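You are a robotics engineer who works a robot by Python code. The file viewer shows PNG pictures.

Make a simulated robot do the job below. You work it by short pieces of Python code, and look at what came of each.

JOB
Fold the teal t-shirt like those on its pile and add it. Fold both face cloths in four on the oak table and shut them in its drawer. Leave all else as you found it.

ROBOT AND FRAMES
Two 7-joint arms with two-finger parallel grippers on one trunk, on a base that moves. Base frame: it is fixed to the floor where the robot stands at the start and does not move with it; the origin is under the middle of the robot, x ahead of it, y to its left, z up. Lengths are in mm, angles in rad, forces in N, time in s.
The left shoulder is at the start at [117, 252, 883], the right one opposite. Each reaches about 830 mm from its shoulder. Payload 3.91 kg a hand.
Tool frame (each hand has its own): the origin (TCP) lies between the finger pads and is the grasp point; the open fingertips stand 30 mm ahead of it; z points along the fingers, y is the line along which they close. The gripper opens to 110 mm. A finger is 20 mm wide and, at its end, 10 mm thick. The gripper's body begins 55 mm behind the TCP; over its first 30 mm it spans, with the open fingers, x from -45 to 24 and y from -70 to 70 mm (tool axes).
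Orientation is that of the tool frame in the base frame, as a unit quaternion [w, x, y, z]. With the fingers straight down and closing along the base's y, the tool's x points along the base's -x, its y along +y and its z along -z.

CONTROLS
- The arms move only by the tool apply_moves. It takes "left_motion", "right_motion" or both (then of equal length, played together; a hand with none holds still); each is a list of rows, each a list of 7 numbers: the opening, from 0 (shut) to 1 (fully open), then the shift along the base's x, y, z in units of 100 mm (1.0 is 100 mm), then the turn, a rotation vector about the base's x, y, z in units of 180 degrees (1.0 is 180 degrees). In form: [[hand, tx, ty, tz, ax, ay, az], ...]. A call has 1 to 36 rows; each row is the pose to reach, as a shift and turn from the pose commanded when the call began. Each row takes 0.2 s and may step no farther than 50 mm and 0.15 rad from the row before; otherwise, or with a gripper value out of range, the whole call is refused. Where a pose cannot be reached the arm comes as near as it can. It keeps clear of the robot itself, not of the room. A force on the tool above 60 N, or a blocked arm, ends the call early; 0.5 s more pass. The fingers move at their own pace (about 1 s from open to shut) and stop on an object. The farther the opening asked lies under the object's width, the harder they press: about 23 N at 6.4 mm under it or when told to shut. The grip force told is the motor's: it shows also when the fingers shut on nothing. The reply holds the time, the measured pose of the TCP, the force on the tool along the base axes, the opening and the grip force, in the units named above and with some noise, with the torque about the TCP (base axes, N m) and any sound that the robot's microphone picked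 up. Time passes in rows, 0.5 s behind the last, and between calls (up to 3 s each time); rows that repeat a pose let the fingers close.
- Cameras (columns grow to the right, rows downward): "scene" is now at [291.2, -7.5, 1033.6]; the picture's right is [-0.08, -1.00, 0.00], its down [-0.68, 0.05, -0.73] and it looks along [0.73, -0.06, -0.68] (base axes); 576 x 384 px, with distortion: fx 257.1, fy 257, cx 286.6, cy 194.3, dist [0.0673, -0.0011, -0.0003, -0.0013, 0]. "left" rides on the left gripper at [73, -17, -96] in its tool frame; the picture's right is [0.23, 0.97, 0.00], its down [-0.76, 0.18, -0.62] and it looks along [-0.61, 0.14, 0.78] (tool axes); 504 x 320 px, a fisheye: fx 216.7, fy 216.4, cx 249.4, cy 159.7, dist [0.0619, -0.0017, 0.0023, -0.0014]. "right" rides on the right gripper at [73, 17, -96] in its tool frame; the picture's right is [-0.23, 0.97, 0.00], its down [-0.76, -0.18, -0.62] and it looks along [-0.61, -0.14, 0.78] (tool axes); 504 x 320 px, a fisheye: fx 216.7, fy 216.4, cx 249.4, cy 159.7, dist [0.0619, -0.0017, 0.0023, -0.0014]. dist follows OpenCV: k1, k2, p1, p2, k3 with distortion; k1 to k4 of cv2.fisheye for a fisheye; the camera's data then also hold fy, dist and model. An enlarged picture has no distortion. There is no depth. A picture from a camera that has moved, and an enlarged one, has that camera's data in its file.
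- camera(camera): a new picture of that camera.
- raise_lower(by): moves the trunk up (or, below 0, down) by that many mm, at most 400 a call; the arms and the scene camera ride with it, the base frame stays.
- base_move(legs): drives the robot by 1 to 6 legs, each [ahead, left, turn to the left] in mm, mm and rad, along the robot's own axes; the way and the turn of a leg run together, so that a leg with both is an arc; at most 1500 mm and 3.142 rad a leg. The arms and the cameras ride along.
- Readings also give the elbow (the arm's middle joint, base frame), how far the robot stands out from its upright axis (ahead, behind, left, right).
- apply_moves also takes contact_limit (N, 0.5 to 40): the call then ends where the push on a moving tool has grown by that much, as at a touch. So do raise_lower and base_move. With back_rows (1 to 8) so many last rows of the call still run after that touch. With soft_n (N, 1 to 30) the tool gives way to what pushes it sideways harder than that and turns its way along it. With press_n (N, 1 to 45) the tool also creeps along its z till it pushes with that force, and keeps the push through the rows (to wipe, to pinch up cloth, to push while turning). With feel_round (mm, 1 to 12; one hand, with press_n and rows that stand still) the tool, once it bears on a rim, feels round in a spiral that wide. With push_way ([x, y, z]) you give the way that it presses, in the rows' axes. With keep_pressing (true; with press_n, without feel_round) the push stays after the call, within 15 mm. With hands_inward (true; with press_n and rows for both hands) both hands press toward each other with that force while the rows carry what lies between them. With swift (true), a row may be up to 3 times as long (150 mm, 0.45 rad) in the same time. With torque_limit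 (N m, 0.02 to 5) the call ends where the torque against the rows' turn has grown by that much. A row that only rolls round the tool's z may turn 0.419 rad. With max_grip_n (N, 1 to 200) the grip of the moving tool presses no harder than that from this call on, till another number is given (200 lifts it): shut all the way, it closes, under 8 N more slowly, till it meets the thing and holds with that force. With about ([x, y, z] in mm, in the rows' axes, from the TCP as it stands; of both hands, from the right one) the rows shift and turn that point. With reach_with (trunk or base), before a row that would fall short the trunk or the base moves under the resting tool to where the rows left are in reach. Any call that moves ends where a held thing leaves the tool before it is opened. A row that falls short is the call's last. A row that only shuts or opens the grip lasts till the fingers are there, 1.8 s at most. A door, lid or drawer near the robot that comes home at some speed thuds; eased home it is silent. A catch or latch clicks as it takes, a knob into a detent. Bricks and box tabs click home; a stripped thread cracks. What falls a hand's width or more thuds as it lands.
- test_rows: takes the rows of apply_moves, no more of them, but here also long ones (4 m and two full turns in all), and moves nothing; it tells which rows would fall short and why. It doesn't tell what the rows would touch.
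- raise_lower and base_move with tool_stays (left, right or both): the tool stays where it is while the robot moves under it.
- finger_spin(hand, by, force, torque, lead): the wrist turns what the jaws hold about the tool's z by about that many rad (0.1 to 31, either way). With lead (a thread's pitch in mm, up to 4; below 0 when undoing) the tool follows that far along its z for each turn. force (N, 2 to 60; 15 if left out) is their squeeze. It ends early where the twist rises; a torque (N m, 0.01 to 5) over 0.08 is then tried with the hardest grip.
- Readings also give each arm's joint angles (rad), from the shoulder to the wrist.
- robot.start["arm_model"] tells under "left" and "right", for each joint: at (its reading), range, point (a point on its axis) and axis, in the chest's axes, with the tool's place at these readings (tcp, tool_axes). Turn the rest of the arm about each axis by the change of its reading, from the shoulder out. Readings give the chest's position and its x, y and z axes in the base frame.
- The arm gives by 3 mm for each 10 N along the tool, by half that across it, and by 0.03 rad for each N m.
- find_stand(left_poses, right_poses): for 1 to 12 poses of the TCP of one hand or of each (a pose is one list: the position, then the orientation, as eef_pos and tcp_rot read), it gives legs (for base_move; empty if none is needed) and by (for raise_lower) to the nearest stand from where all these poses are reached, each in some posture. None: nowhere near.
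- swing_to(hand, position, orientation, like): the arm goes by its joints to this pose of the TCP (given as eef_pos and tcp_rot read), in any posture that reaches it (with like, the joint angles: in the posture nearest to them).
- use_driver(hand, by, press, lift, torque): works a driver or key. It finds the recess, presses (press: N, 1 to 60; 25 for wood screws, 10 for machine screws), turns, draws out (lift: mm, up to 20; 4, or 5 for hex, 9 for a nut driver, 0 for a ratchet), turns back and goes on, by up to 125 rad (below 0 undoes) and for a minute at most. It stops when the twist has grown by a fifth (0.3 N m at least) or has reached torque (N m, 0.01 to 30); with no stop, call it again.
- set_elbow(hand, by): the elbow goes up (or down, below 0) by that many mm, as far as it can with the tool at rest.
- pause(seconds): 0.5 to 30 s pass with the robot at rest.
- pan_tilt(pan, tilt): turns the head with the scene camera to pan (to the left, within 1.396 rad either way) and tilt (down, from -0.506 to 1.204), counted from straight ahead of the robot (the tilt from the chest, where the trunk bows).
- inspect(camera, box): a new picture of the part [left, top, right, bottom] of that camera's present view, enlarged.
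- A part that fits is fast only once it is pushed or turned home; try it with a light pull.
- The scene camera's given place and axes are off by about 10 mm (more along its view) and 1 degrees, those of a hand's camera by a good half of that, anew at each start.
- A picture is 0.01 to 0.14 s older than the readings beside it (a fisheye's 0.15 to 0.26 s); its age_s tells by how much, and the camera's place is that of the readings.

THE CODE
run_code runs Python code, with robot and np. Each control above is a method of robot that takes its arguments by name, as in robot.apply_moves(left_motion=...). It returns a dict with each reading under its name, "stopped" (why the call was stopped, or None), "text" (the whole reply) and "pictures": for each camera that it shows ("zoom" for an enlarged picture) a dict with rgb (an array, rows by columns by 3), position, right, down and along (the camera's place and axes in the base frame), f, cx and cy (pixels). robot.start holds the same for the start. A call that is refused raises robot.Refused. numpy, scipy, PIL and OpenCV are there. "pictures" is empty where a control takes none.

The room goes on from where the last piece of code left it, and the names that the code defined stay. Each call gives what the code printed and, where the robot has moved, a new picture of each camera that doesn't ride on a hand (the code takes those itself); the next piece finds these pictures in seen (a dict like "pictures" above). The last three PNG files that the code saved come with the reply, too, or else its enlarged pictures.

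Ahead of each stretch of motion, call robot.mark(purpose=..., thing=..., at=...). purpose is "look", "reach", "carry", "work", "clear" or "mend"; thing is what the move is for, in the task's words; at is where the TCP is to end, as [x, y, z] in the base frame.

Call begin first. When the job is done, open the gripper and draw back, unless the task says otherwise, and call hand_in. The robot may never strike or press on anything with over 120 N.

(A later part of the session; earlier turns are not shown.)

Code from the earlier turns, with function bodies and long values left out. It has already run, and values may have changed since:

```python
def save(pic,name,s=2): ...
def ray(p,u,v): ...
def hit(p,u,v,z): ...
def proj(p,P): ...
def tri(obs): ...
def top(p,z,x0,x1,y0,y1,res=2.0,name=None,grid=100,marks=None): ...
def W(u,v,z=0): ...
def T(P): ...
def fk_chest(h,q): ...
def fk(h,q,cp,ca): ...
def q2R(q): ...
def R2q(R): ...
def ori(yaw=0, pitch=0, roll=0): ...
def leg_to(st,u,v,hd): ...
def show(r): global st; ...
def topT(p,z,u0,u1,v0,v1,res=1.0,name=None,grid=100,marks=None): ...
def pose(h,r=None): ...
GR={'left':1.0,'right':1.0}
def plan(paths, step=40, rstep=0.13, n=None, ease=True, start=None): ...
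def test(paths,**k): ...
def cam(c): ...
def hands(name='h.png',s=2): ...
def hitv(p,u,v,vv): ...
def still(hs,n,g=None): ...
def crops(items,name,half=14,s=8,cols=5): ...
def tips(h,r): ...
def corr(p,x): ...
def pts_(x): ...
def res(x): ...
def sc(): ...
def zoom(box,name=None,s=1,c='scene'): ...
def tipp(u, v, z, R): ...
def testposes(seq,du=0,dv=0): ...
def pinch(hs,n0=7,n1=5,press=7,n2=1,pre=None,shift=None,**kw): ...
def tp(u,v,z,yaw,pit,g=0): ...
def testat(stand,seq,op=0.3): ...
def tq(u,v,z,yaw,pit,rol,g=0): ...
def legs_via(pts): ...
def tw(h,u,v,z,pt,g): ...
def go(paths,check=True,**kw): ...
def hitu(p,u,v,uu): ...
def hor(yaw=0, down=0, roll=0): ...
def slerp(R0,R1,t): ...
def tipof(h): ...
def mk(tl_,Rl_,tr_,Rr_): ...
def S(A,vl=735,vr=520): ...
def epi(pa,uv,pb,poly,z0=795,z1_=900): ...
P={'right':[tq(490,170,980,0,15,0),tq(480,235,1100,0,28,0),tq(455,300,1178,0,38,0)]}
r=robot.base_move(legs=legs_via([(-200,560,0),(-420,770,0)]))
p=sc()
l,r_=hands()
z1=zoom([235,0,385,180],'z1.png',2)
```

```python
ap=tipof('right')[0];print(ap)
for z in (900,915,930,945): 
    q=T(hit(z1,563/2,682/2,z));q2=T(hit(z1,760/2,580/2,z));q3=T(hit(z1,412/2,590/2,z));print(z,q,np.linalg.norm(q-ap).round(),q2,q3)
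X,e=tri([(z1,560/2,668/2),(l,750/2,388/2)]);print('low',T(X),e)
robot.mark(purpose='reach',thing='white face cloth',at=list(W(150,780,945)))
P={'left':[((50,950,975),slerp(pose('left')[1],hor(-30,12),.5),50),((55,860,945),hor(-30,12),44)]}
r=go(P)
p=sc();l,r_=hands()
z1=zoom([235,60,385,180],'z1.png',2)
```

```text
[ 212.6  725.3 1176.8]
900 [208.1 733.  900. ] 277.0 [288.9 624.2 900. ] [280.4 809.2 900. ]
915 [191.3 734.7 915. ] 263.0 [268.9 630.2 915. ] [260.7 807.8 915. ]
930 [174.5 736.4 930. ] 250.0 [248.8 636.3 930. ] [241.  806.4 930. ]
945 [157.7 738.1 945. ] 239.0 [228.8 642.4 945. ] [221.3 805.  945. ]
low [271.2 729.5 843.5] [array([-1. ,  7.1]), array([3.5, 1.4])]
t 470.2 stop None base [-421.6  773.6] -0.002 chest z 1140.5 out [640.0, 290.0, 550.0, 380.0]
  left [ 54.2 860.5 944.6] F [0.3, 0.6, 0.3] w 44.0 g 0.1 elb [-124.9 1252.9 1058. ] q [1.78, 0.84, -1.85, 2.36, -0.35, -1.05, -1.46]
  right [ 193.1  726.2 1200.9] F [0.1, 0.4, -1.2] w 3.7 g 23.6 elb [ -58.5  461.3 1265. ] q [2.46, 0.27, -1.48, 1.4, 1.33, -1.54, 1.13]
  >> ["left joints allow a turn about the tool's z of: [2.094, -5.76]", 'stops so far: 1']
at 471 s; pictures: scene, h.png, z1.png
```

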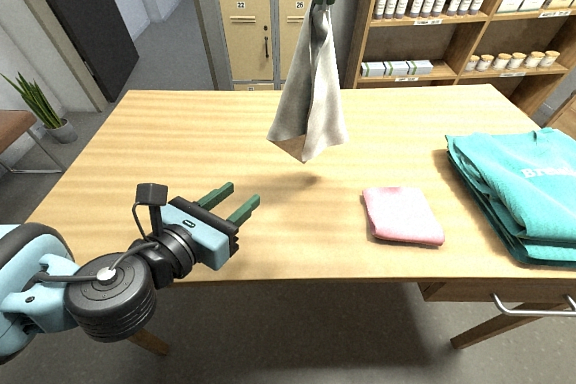

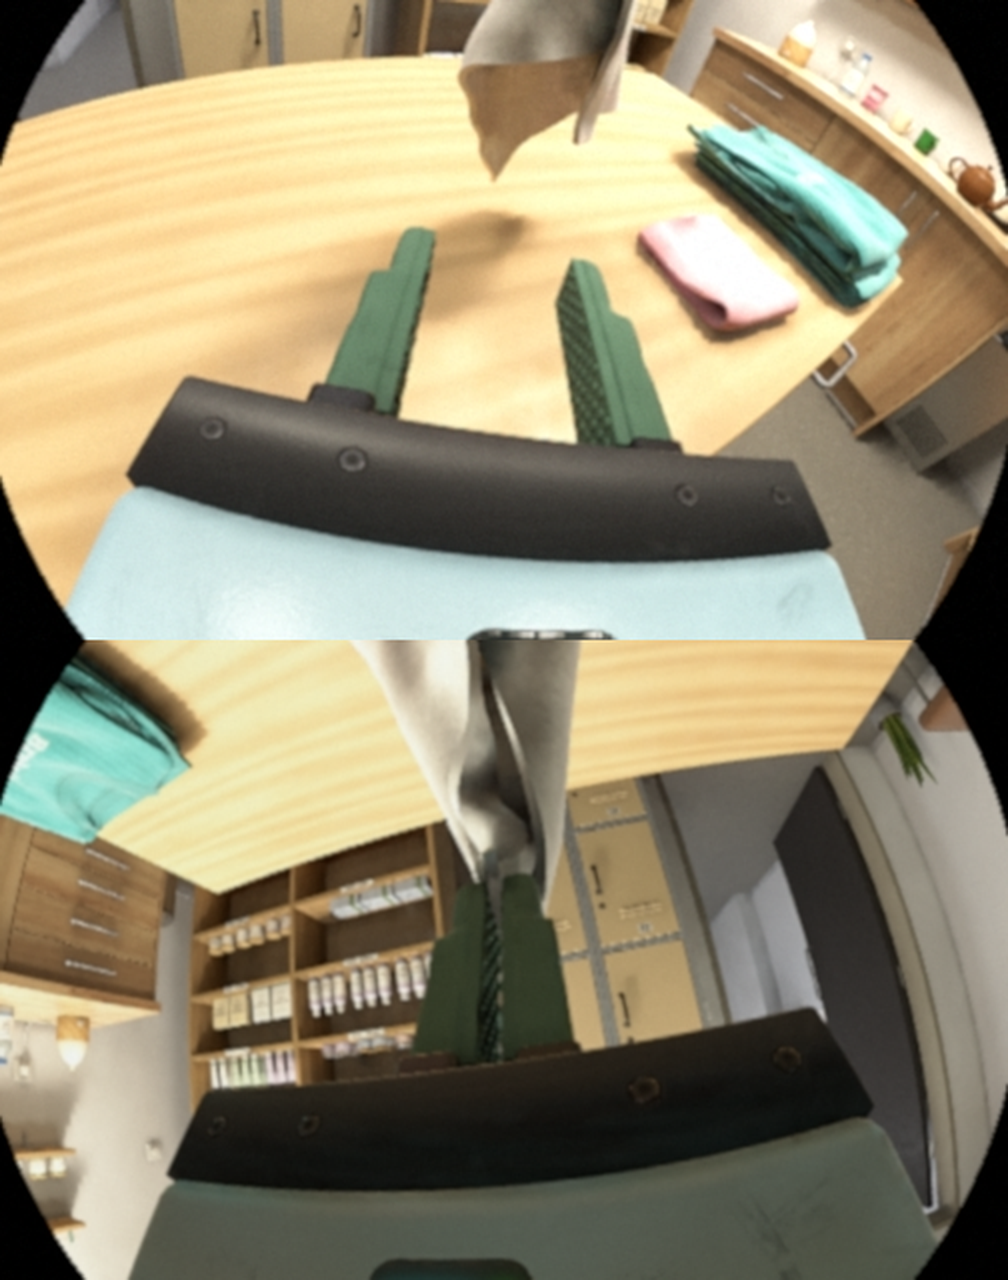

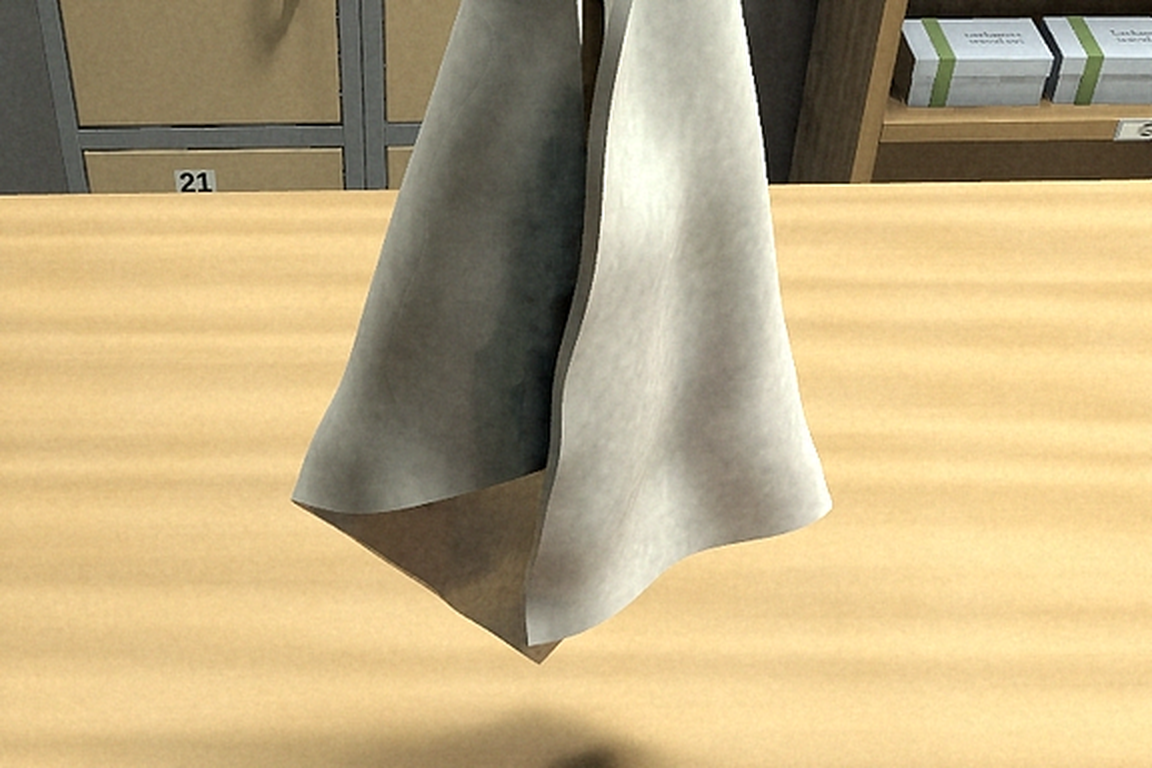

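```python
z2=zoom([220,0,340,120],'z2.png',2,'left')
z1=zoom([255,90,365,180],'z1.png',2)
```

```text
at 471 s; pictures: z2.png, z1.png
```

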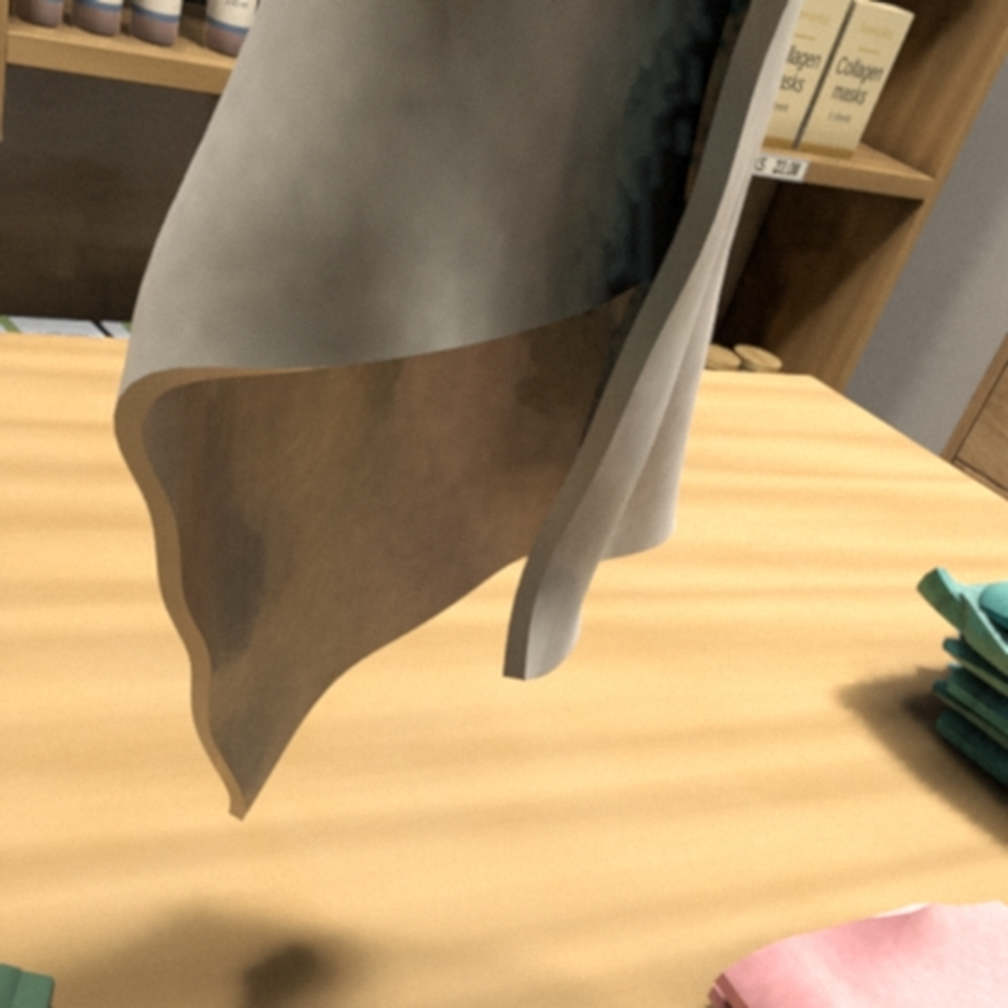

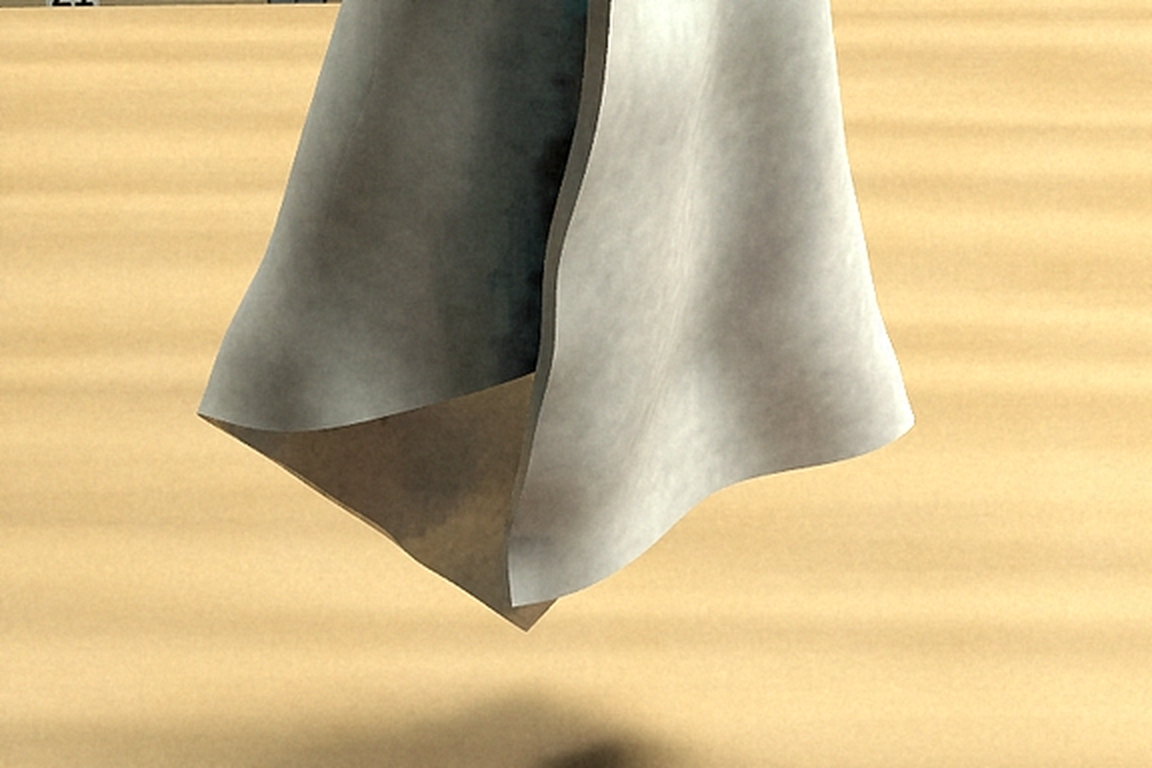

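```python
X,e=tri([(z1,512/2,606/2),(z2,524/2,679/2)]);print('W2',T(X),e)
X,e=tri([(z1,527/2,631/2),(z2,242/2,820/2)]);print('W4',T(X),e)
X,e=tri([(z1,913/2,424/2),(z2,674/2,535/2)]);print('fold',T(X),e)
pol=np.array([(524,679),(555,668),(577,640),(582,605),(603,560),(640,553),(674,535)])/2
for uv in [(570,596),(620,568),(670,525),(730,485)]: print('low',uv,epi(z1,np.array(uv)/2,z2,pol,860,1000))
pol=np.array([(524,679),(528,620),(545,570),(600,455),(660,335),(720,215),(770,80)])/2
for uv in [(511,540),(530,470),(552,360),(568,230)]: print('edge',uv,epi(z1,np.array(uv)/2,z2,pol,860,1100))
```

```text
W2 [169.5 744.5 928.7] [array([1.5, 7.3]), array([-2.5, -9.8])]
W4 [260.9 732.5 835.9] [array([1.3, 7.4]), array([-2.4, -8.1])]
fold [247.9 638.3 917.8] [array([ 2.3, 10.2]), array([ -2.4, -11.4])]
low (570, 596) (np.float64(0.127507756530438), array([171.4, 732.2, 934.5]))
low (620, 568) (np.float64(0.2783950243418145), array([184.4, 719.7, 931.5]))
low (670, 525) (np.float64(4.229638912250779), array([197.4, 707.2, 933.5]))
low (730, 485) (np.float64(17.45263705413782), array([219.5, 690.1, 927.5]))
edge (511, 540) (np.float64(0.07565094405112409), array([168.3, 746.5, 953.5]))
edge (530, 470) (np.float64(0.4778699589815951), array([168.7, 743.3, 972.5]))
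edge (552, 360) (np.float64(0.049727601503700924), array([ 168.9,  740.2, 1000.5]))
edge (568, 230) (np.float64(62.45882777184645), array([ 193.3,  736.6, 1015. ]))
at 471 s; pictures: none, as the robot has not moved
```

```python
R=hor(-48,8)
r=go({'left':[(tipp(150,767,951,R),R,36)]},step=30)
z2=zoom([190,30,330,170],'z2.png',2,'left')
z1=zoom([255,90,365,180],'z1.png',2)
```

```text
t 472.5 stop None base [-421.6  773.6] -0.002 chest z 1140.4 out [640.0, 290.0, 510.0, 380.0]
  left [130.4 789.8 956. ] F [-0.2, 0.6, -0.6] w 37.2 g 0.0 elb [ -89.4 1212.4 1062.9] q [1.82, 0.68, -1.77, 1.97, -0.45, -0.51, -1.33]
  right [ 193.1  726.3 1200.9] F [0.0, 0.3, -1.1] w 3.7 g 23.2 elb [ -58.5  461.3 1265. ] q [2.46, 0.27, -1.48, 1.4, 1.33, -1.54, 1.13]
  >> ["left joints allow a turn about the tool's z of: [2.443, -5.76]", 'stops so far: 1']
at 472 s; pictures: scene, z2.png, z1.png
```

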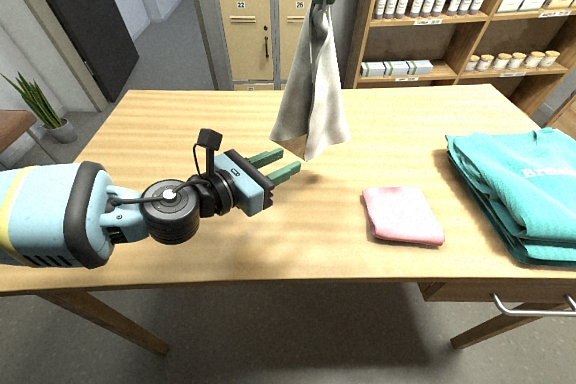

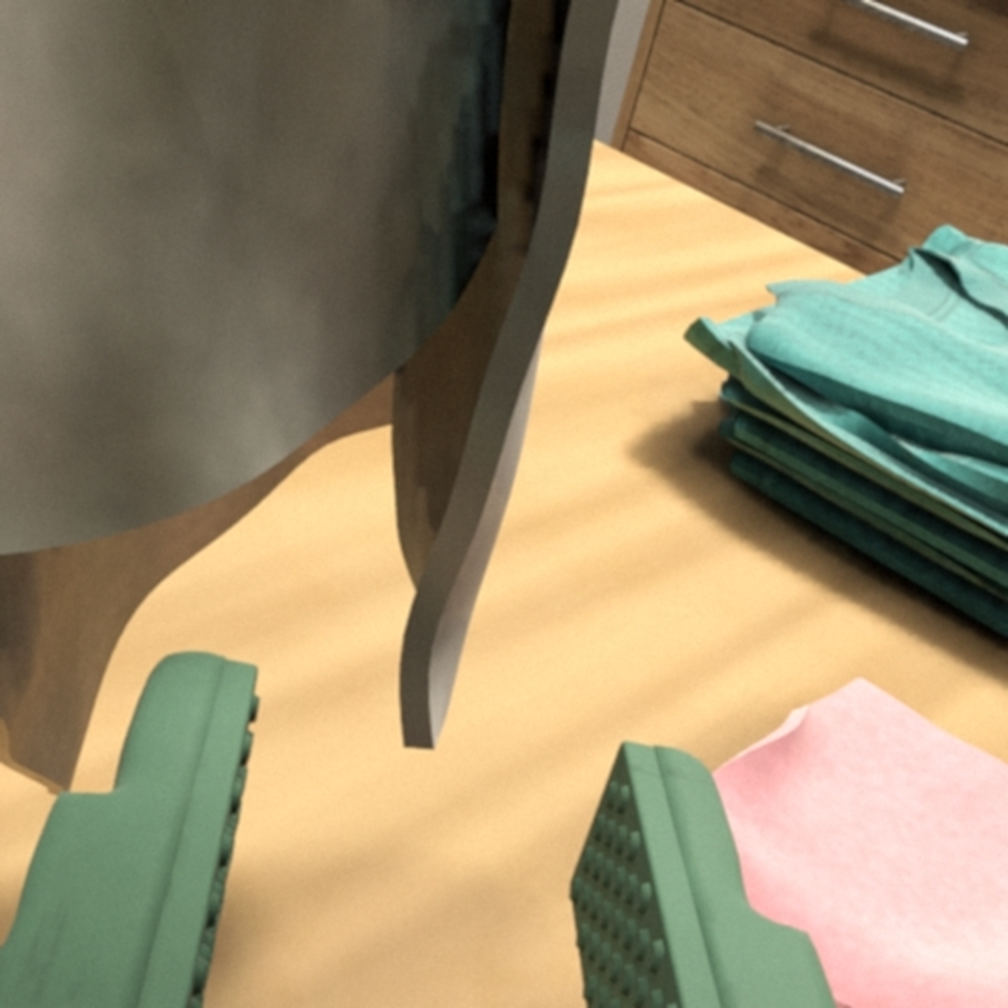

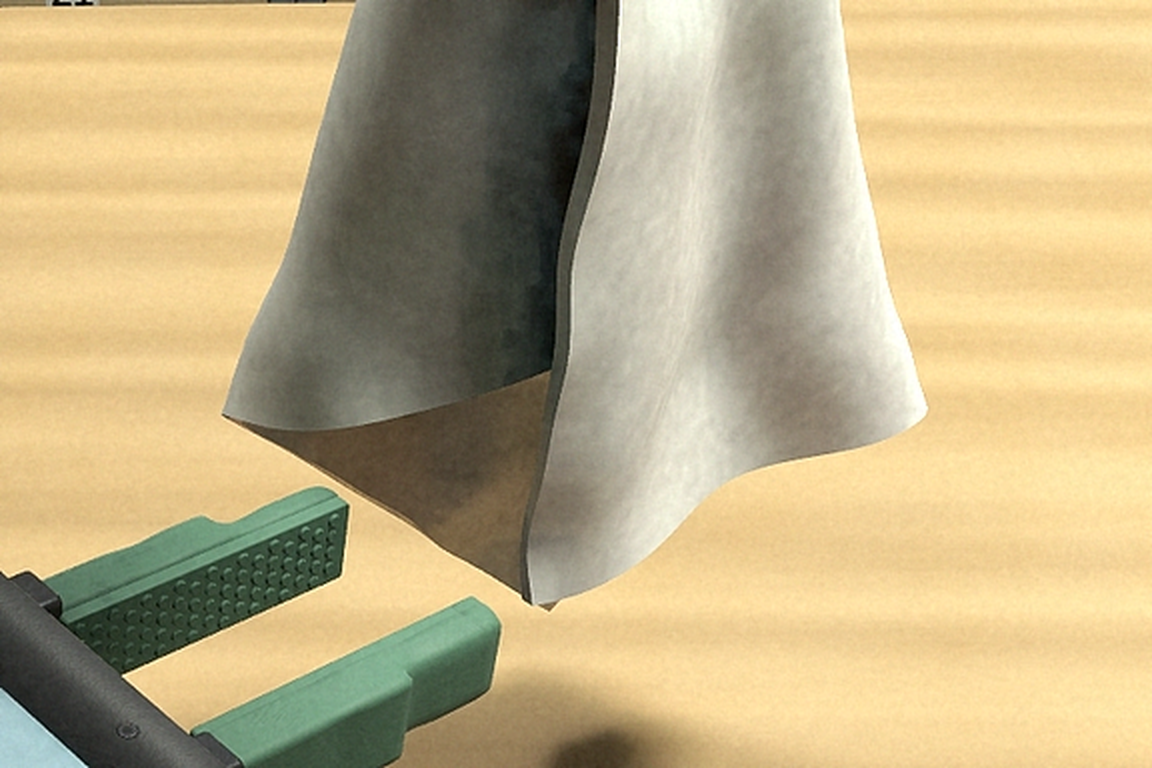

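```python
X,e=tri([(z1,532/2,604/2),(z2,433/2,748/2)]);c=T(X);print('W2',c,e)
R=hor(-48,8);d=np.array([np.cos(np.radians(-50)),np.sin(np.radians(-50))])
t_=c[:2]+27*d
r=go({'left':[(tipp(t_[0],t_[1],c[2]+17,R),R,32)]},step=25,quiet=True)
r=robot.apply_moves(left_motion=[[0,0,0,0,0,0,0]]);GR['left']=0.;st=r;show(r)
z2=zoom([190,50,330,190],'z2.png',2,'left')
z1=zoom([255,90,365,180],'z1.png',2)
print(tipof('left')[0],np.linalg.norm(tipof('left')[0]-tipof('right')[0]))
```

```text
W2 [168.2 741.5 931.1] [array([-1.7,  6.2]), array([ -1.2, -10.7])]
t 474.7 stop None base [-421.6  773.6] -0.002 chest z 1140.4 out [640.0, 290.0, 460.0, 380.0]
  left [164.9 742.5 952.2] F [-0.2, 0.2, 0.2] w 3.3 g 22.6 elb [ -62.  1162.8 1057.8] q [1.82, 0.51, -1.75, 1.79, -0.41, -0.49, -1.33]
  right [ 193.2  726.  1200.8] F [-0.1, 0.4, -1.1] w 3.7 g 23.0 elb [ -58.5  461.3 1265. ] q [2.46, 0.27, -1.48, 1.4, 1.33, -1.54, 1.13]
  >> ["left joints allow a turn about the tool's z of: [2.618, -5.061]", 'stops so far: 1']
[185.  720.5 948.1] 230.72870975031245
at 475 s; pictures: scene, z2.png, z1.png
```

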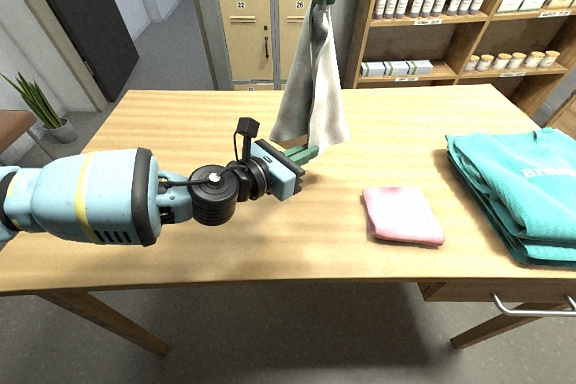

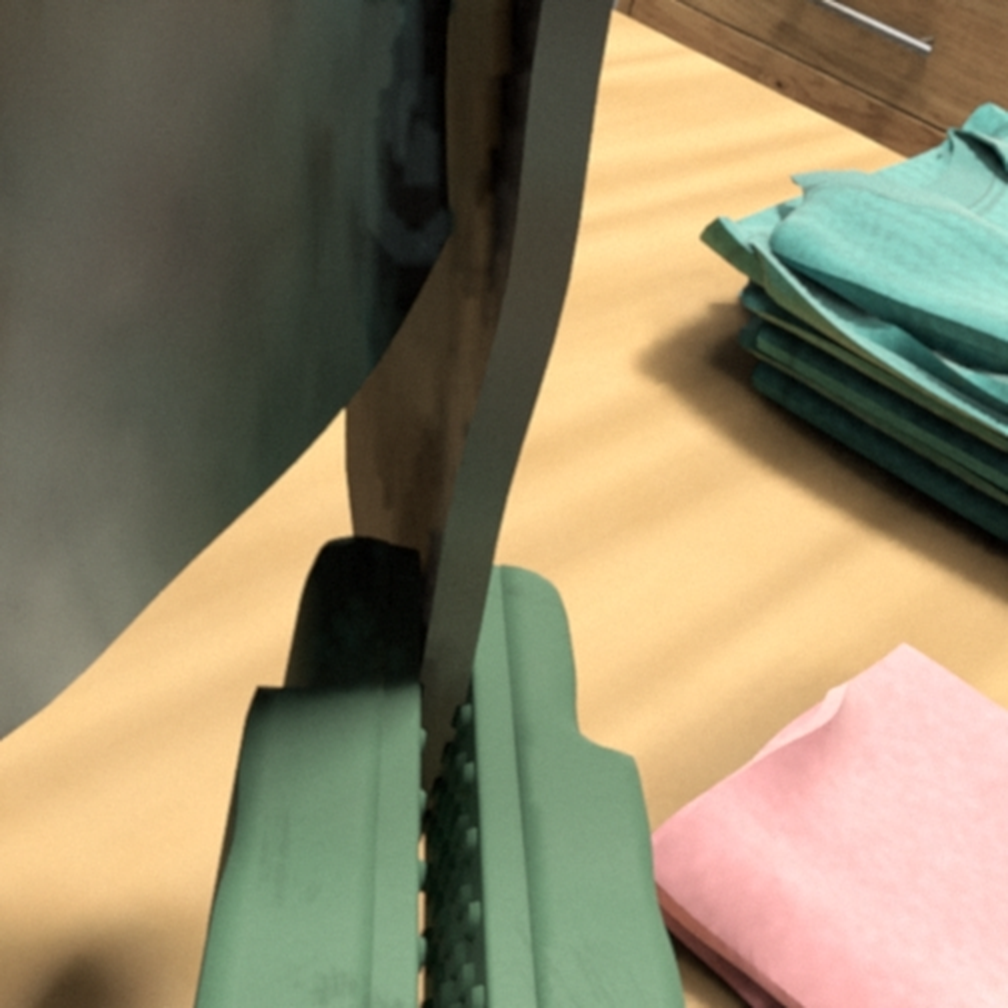

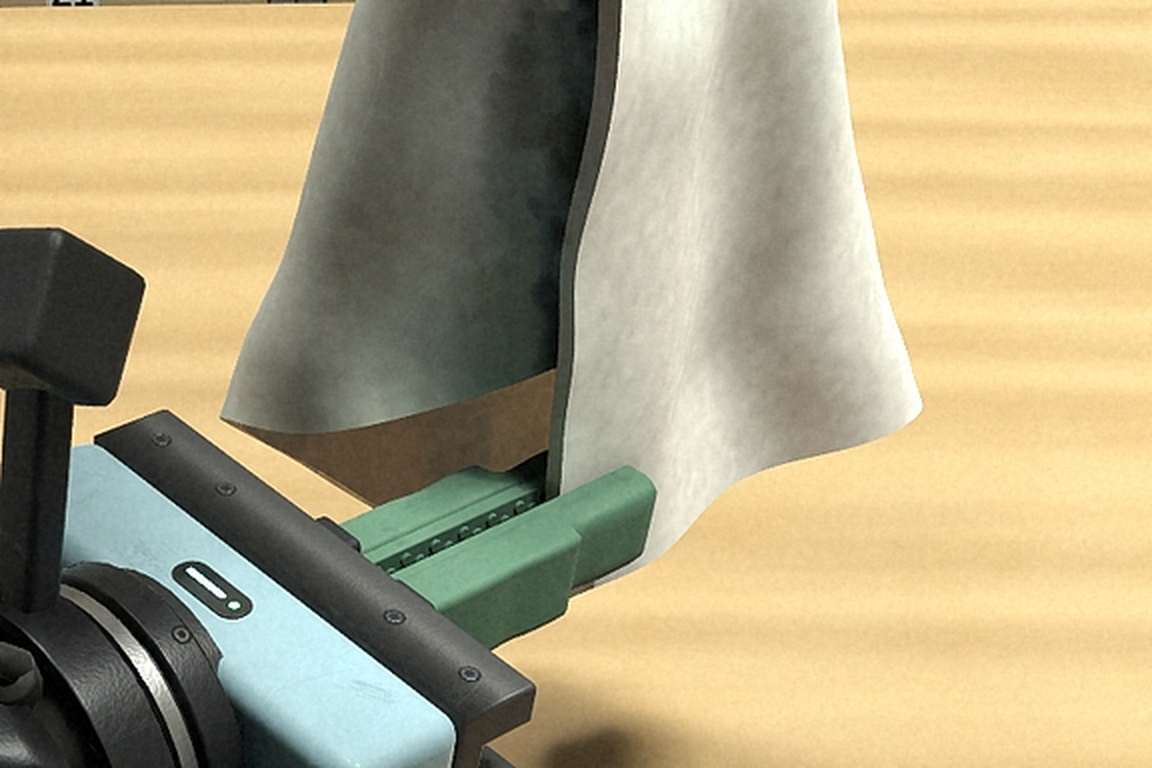

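```python
tl,Rl=tipof('left');tr,Rr=tipof('right')
Rl1=ori(110,18);Rr1=ori(20,0,18)
s_=[mk((125,850,1000),slerp(Rl,Rl1,.35),(172,733,1162),slerp(Rr,Rr1,.35)),
    mk((65,930,1050),slerp(Rl,Rl1,.72),(90,735,1128),slerp(Rr,Rr1,.7)),
    mk((5,955,1085),Rl1,(5,735,1085),Rr1)]
robot.mark(purpose='work',thing='white face cloth',at=list(W(*s_[2][0][0])))
r=go({'left':[a[0] for a in s_],'right':[a[1] for a in s_]},step=25,rstep=0.1)
p=sc();save(p,'s.png');l,r_=hands()
```

```text
t 481.4 stop None base [-421.6  773.6] -0.002 chest z 1140.4 out [480.0, 290.0, 540.0, 460.0]
  left [  -4.1  954.2 1112.4] F [-0.2, 0.3, -0.4] w 3.1 g 22.8 elb [-129.6 1247.8 1232.9] q [2.45, 0.82, -1.46, 2.2, 1.73, -1.68, -2.97]
  right [   5.2  724.8 1114.3] F [-0.2, -0.4, -0.8] w 3.5 g 23.6 elb [ -61.1  383.1 1192.9] q [2.22, 0.51, -1.27, 1.88, 1.89, -1.57, 1.09]
  >> ["left joints allow a turn about the tool's z of: [0.0, -5.934]", "right joints allow a turn about the tool's z of: [2.269, -4.014]", 'stops so far: 1']
at 484 s; pictures: scene, s.png, h.png
```

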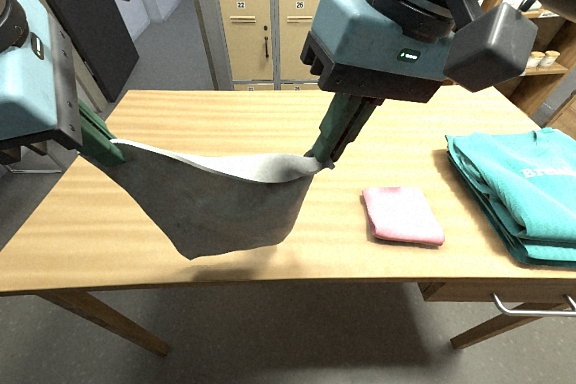

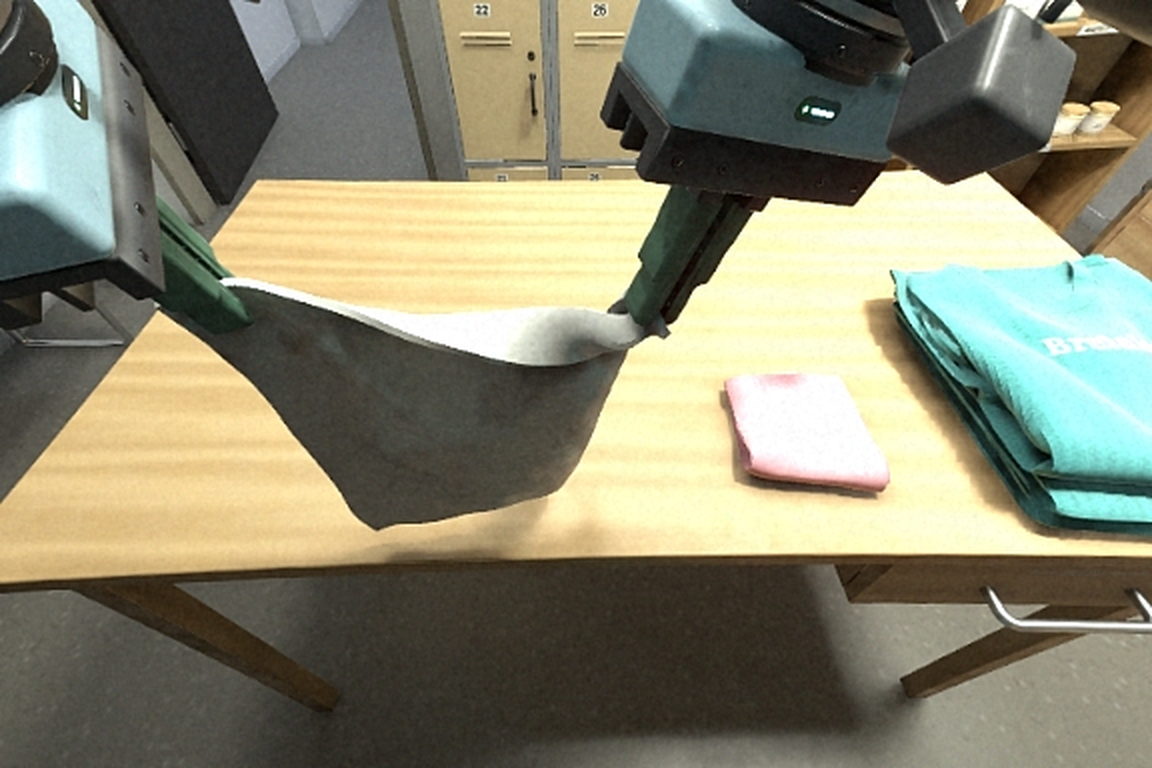

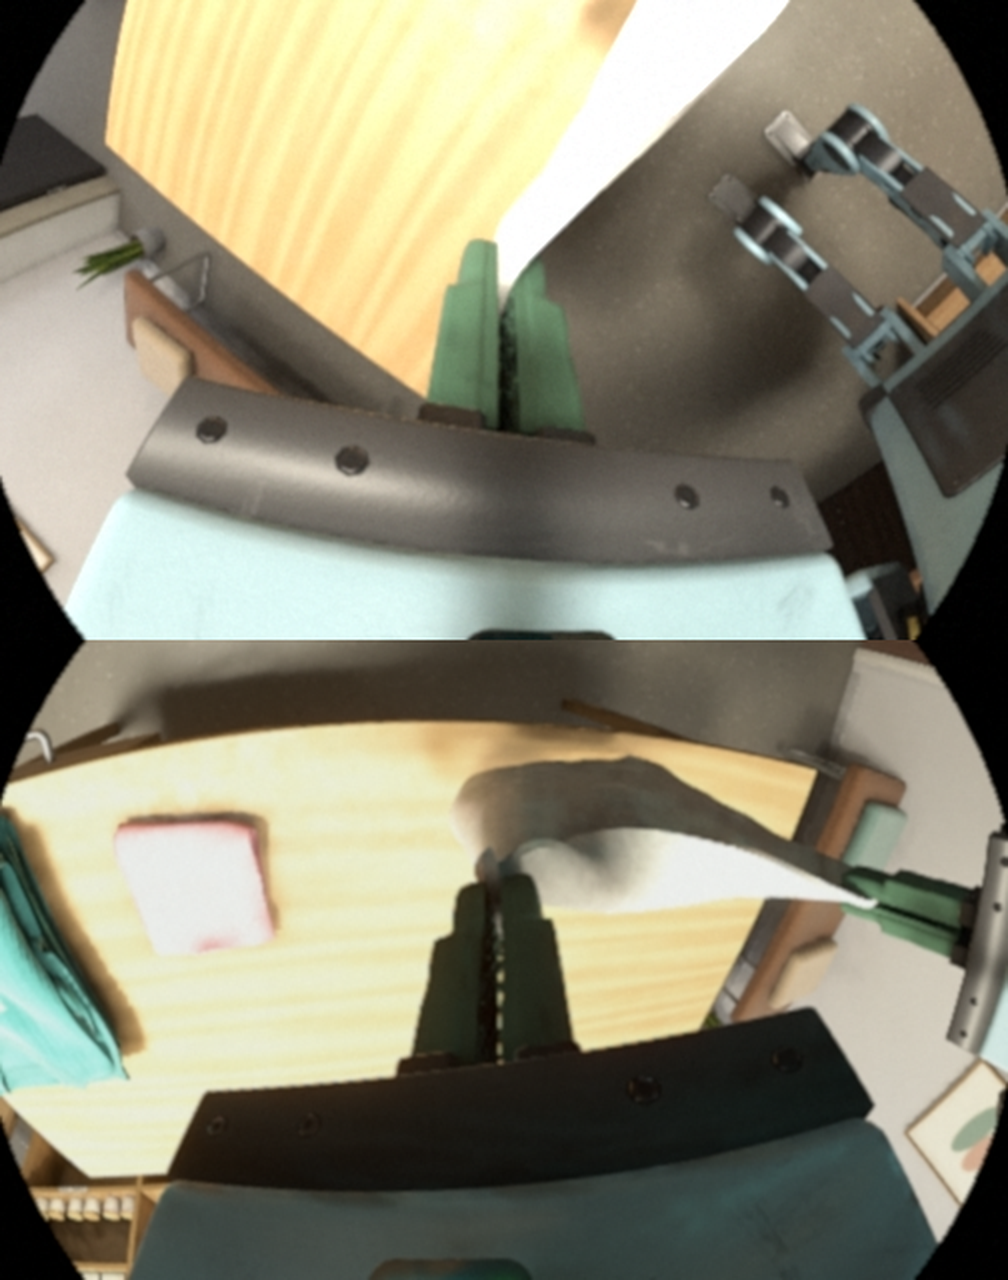

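```python
Rr1=ori(-75,0,12)
s_=[mk((0,963,1085),Rl1,(0,725,1085),Rr1)]
r=go({'left':[a[0] for a in s_],'right':[a[1] for a in s_]},step=25,rstep=0.13)
p=sc();save(p,'s.png');l,r_=hands()
```

```text
t 490.6 stop None base [-421.6  773.6] -0.002 chest z 1141.9 out [490.0, 290.0, 550.0, 450.0]
  left [  -8.4  962.5 1113.6] F [-0.7, -2.3, -1.2] w 3.1 g 23.0 elb [-139.5 1257.6 1234. ] q [2.47, 0.86, -1.47, 2.22, 1.74, -1.66, -2.98]
  right [   0.5  718.9 1113.7] F [0.3, 2.3, -0.9] w 3.1 g 22.9 elb [ -73.2  386.1 1239. ] q [2.39, 0.51, -1.46, 1.88, 1.98, -1.52, 2.73]
  >> ["left joints allow a turn about the tool's z of: [0.0, -5.934]", "right joints allow a turn about the tool's z of: [0.524, -5.76]", 'stops so far: 1']
at 493 s; pictures: scene, s.png, h.png
```

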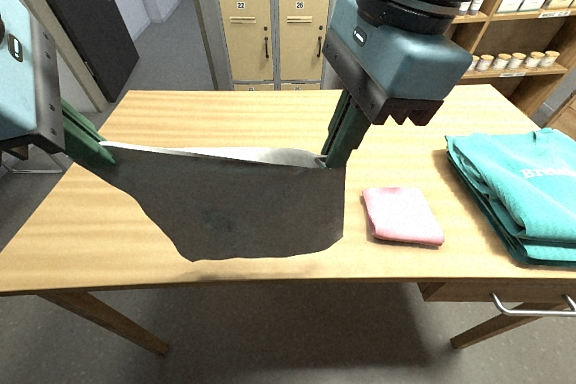

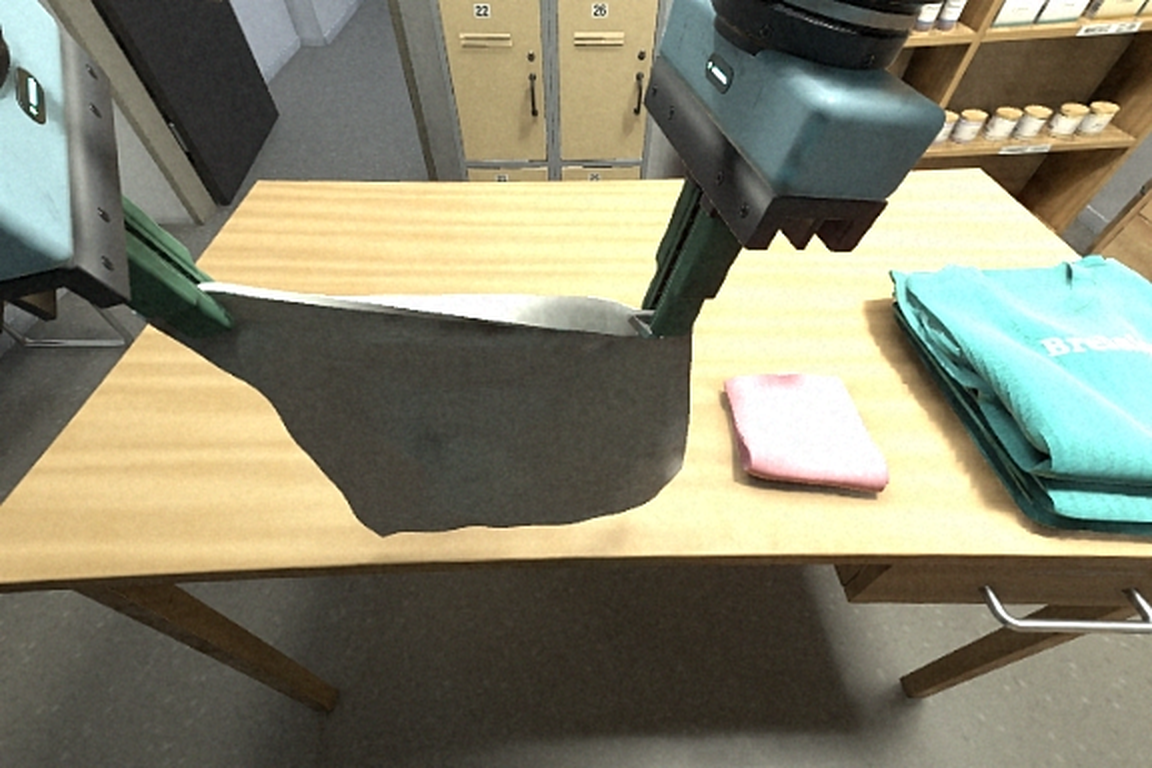

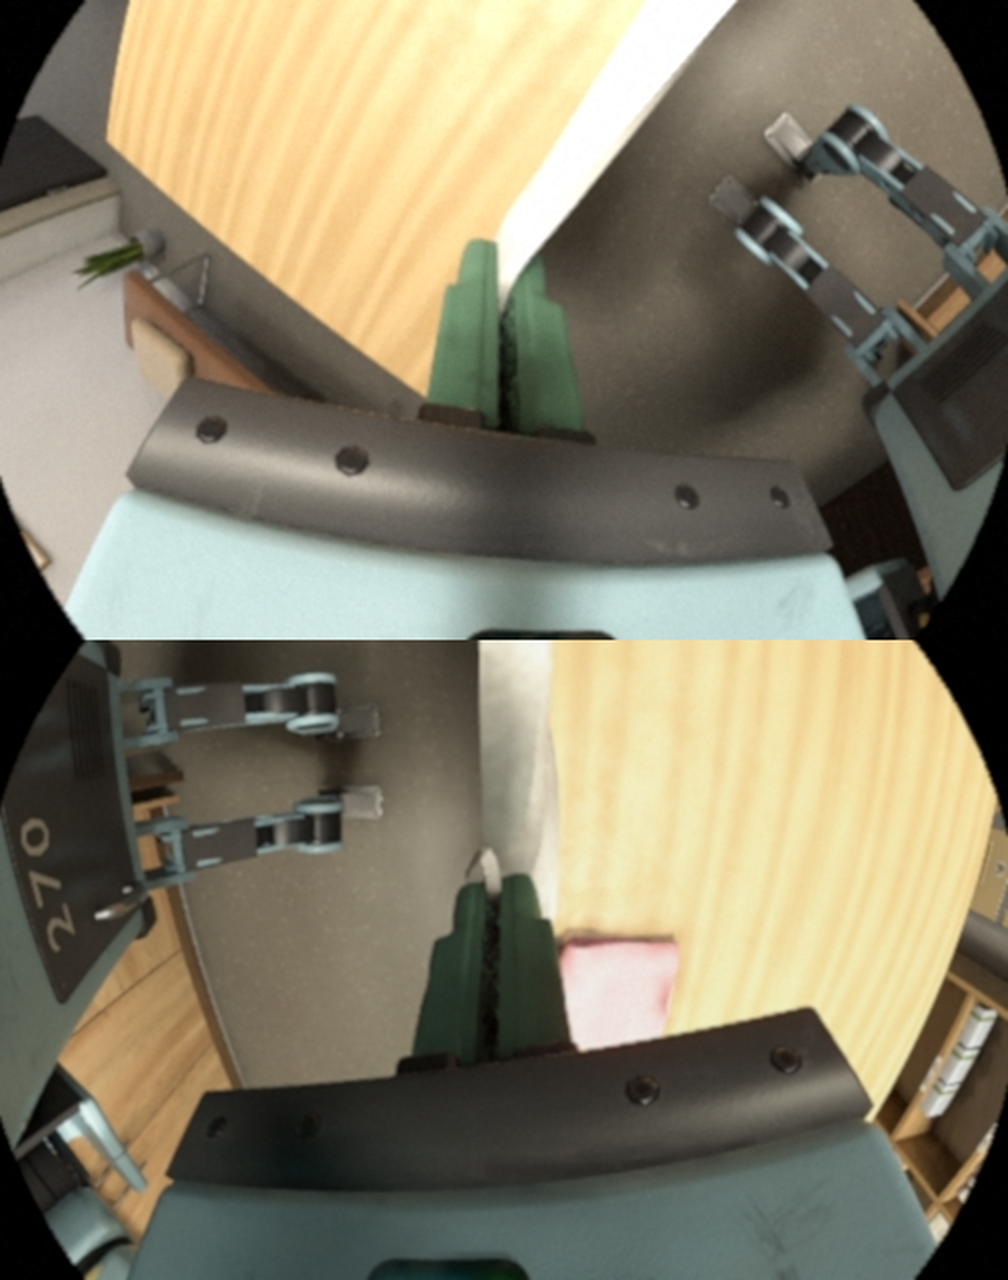

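```python
vl,vr=960,727
s_=[mk((-58,vl,1072),ori(112,8),(-58,vr,1072),ori(-75,0,10)),
    mk((-50,vl,1020),ori(112,12),(-50,vr,1020),ori(-75,0,10)),
    mk((90,vl,955),ori(112,40),(90,vr,955),ori(-75,0,10)),
    mk((205,vl,905),ori(112,50),(205,vr,905),ori(-60,0,10))]
P={'left':[a[0] for a in s_],'right':[a[1] for a in s_]}
robot.mark(purpose='work',thing='white face cloth',at=list(W(*s_[-1][0][0])))
r=go(P,step=25,rstep=0.1)
p=sc();save(p,'s.png');l,r_=hands()
topT(p,803,-60,340,640,1080,0.5,'t.png',50)
```

```text
t 498.0 stop None base [-421.6  773.6] -0.002 chest z 1139.8 out [690.0, 290.0, 530.0, 360.0]
  left [181.5 959.8 924.4] F [-0.5, 0.0, 0.2] w 3.1 g 22.7 elb [ -94.1 1230.7 1119.1] q [2.03, 0.75, -1.81, 1.96, 0.56, -1.15, -2.81]
  right [204.3 721.6 935.5] F [-0.1, 0.1, -1.1] w 2.9 g 22.2 elb [ -26.7  485.  1136. ] q [2.07, 0.2, -1.65, 1.02, 1.74, -1.4, 1.86]
  >> ["left joints allow a turn about the tool's z of: [0.698, -6.283]", "right joints allow a turn about the tool's z of: [1.222, -4.712]", 'stops so far: 1']
at 498 s; pictures: scene, s.png, h.png, t.png
```

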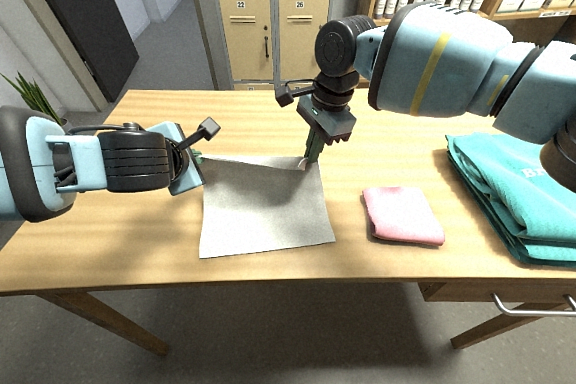

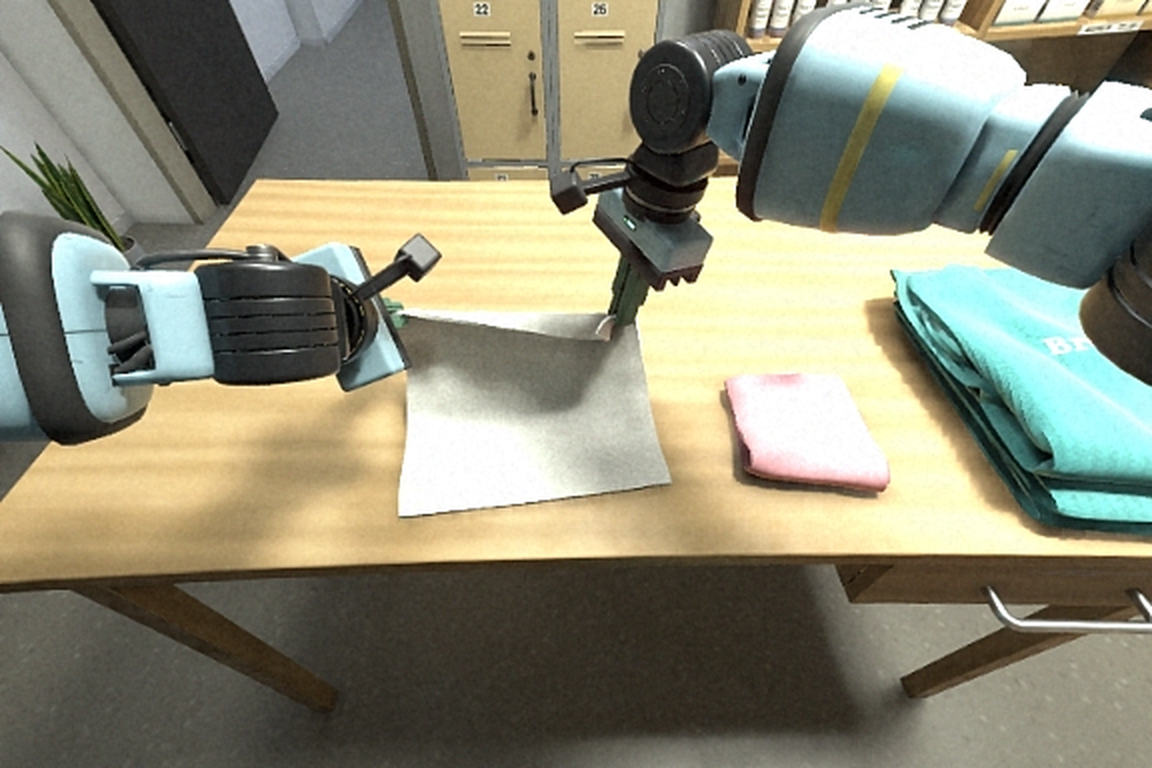

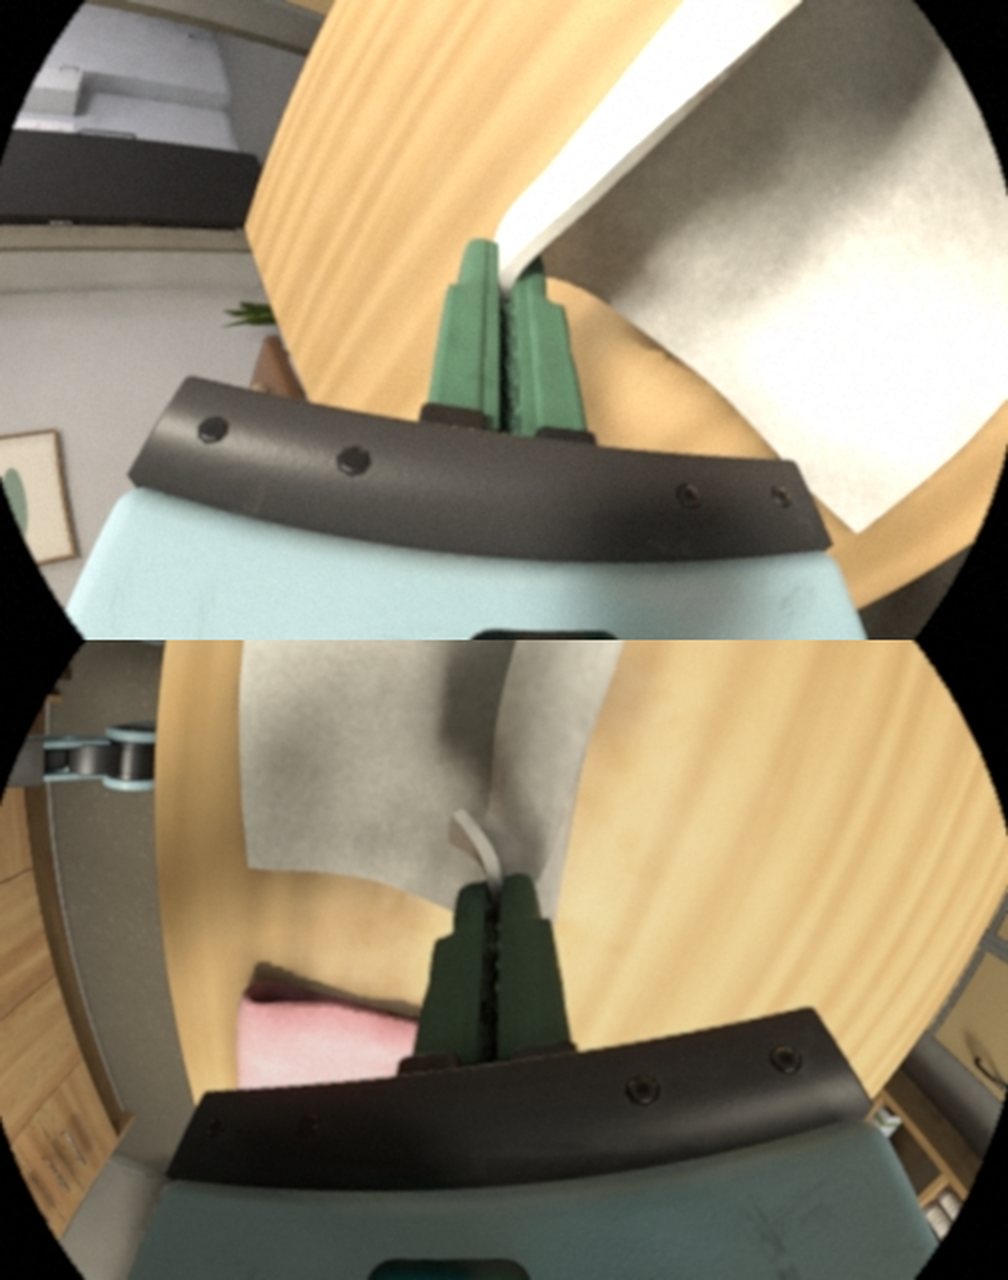

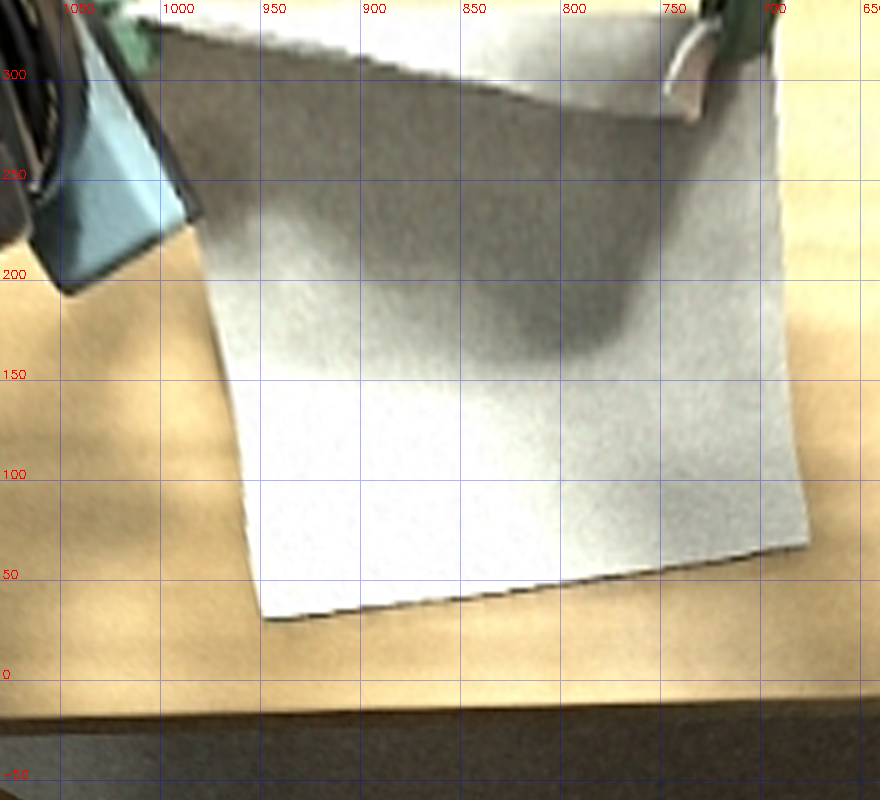

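```python
s_=[mk((155,953,908),ori(112,50),(192,717,905),ori(-32,0,14)),
    mk((102,944,872),ori(108,54),(148,704,870),ori(-5,0,20)),
    mk((68,939,838),ori(104,56),(116,697,838),ori(8,0,25)),
    mk((51,937,820),ori(102,58),(101,694,819),ori(8,0,28))]
P={'left':[a[0] for a in s_],'right':[a[1] for a in s_]}
robot.mark(purpose='work',thing='white face cloth',at=list(W(*s_[-1][0][0])))
r=go(P,step=22,rstep=0.11)
p=sc();l,r_=hands()
z1=zoom([170,170,370,300],'z1.png',2)
topT(z1,806,-40,260,640,1010,0.4,'t.png',50)
```

```text
t 501.6 stop None base [-421.6  773.6] -0.002 chest z 1140.4 out [580.0, 290.0, 530.0, 490.0]
  left [ 24.9 936.4 836.6] F [0.0, -3.6, -0.4] w 3.1 g 23.0 elb [-103.7 1223.4 1044. ] q [1.77, 0.72, -2.05, 2.33, -0.05, -1.58, -2.58]
  right [100.9 681.9 845. ] F [0.2, 4.1, -0.5] w 2.9 g 22.6 elb [ -82.2  348.5 1058.1] q [1.79, 0.63, -1.56, 1.64, 1.65, -1.03, 0.77]
  >> ["left joints allow a turn about the tool's z of: [0.873, -6.283]", "right joints allow a turn about the tool's z of: [2.269, -3.665]", 'stops so far: 1']
at 502 s; pictures: scene, h.png, z1.png, t.png
```

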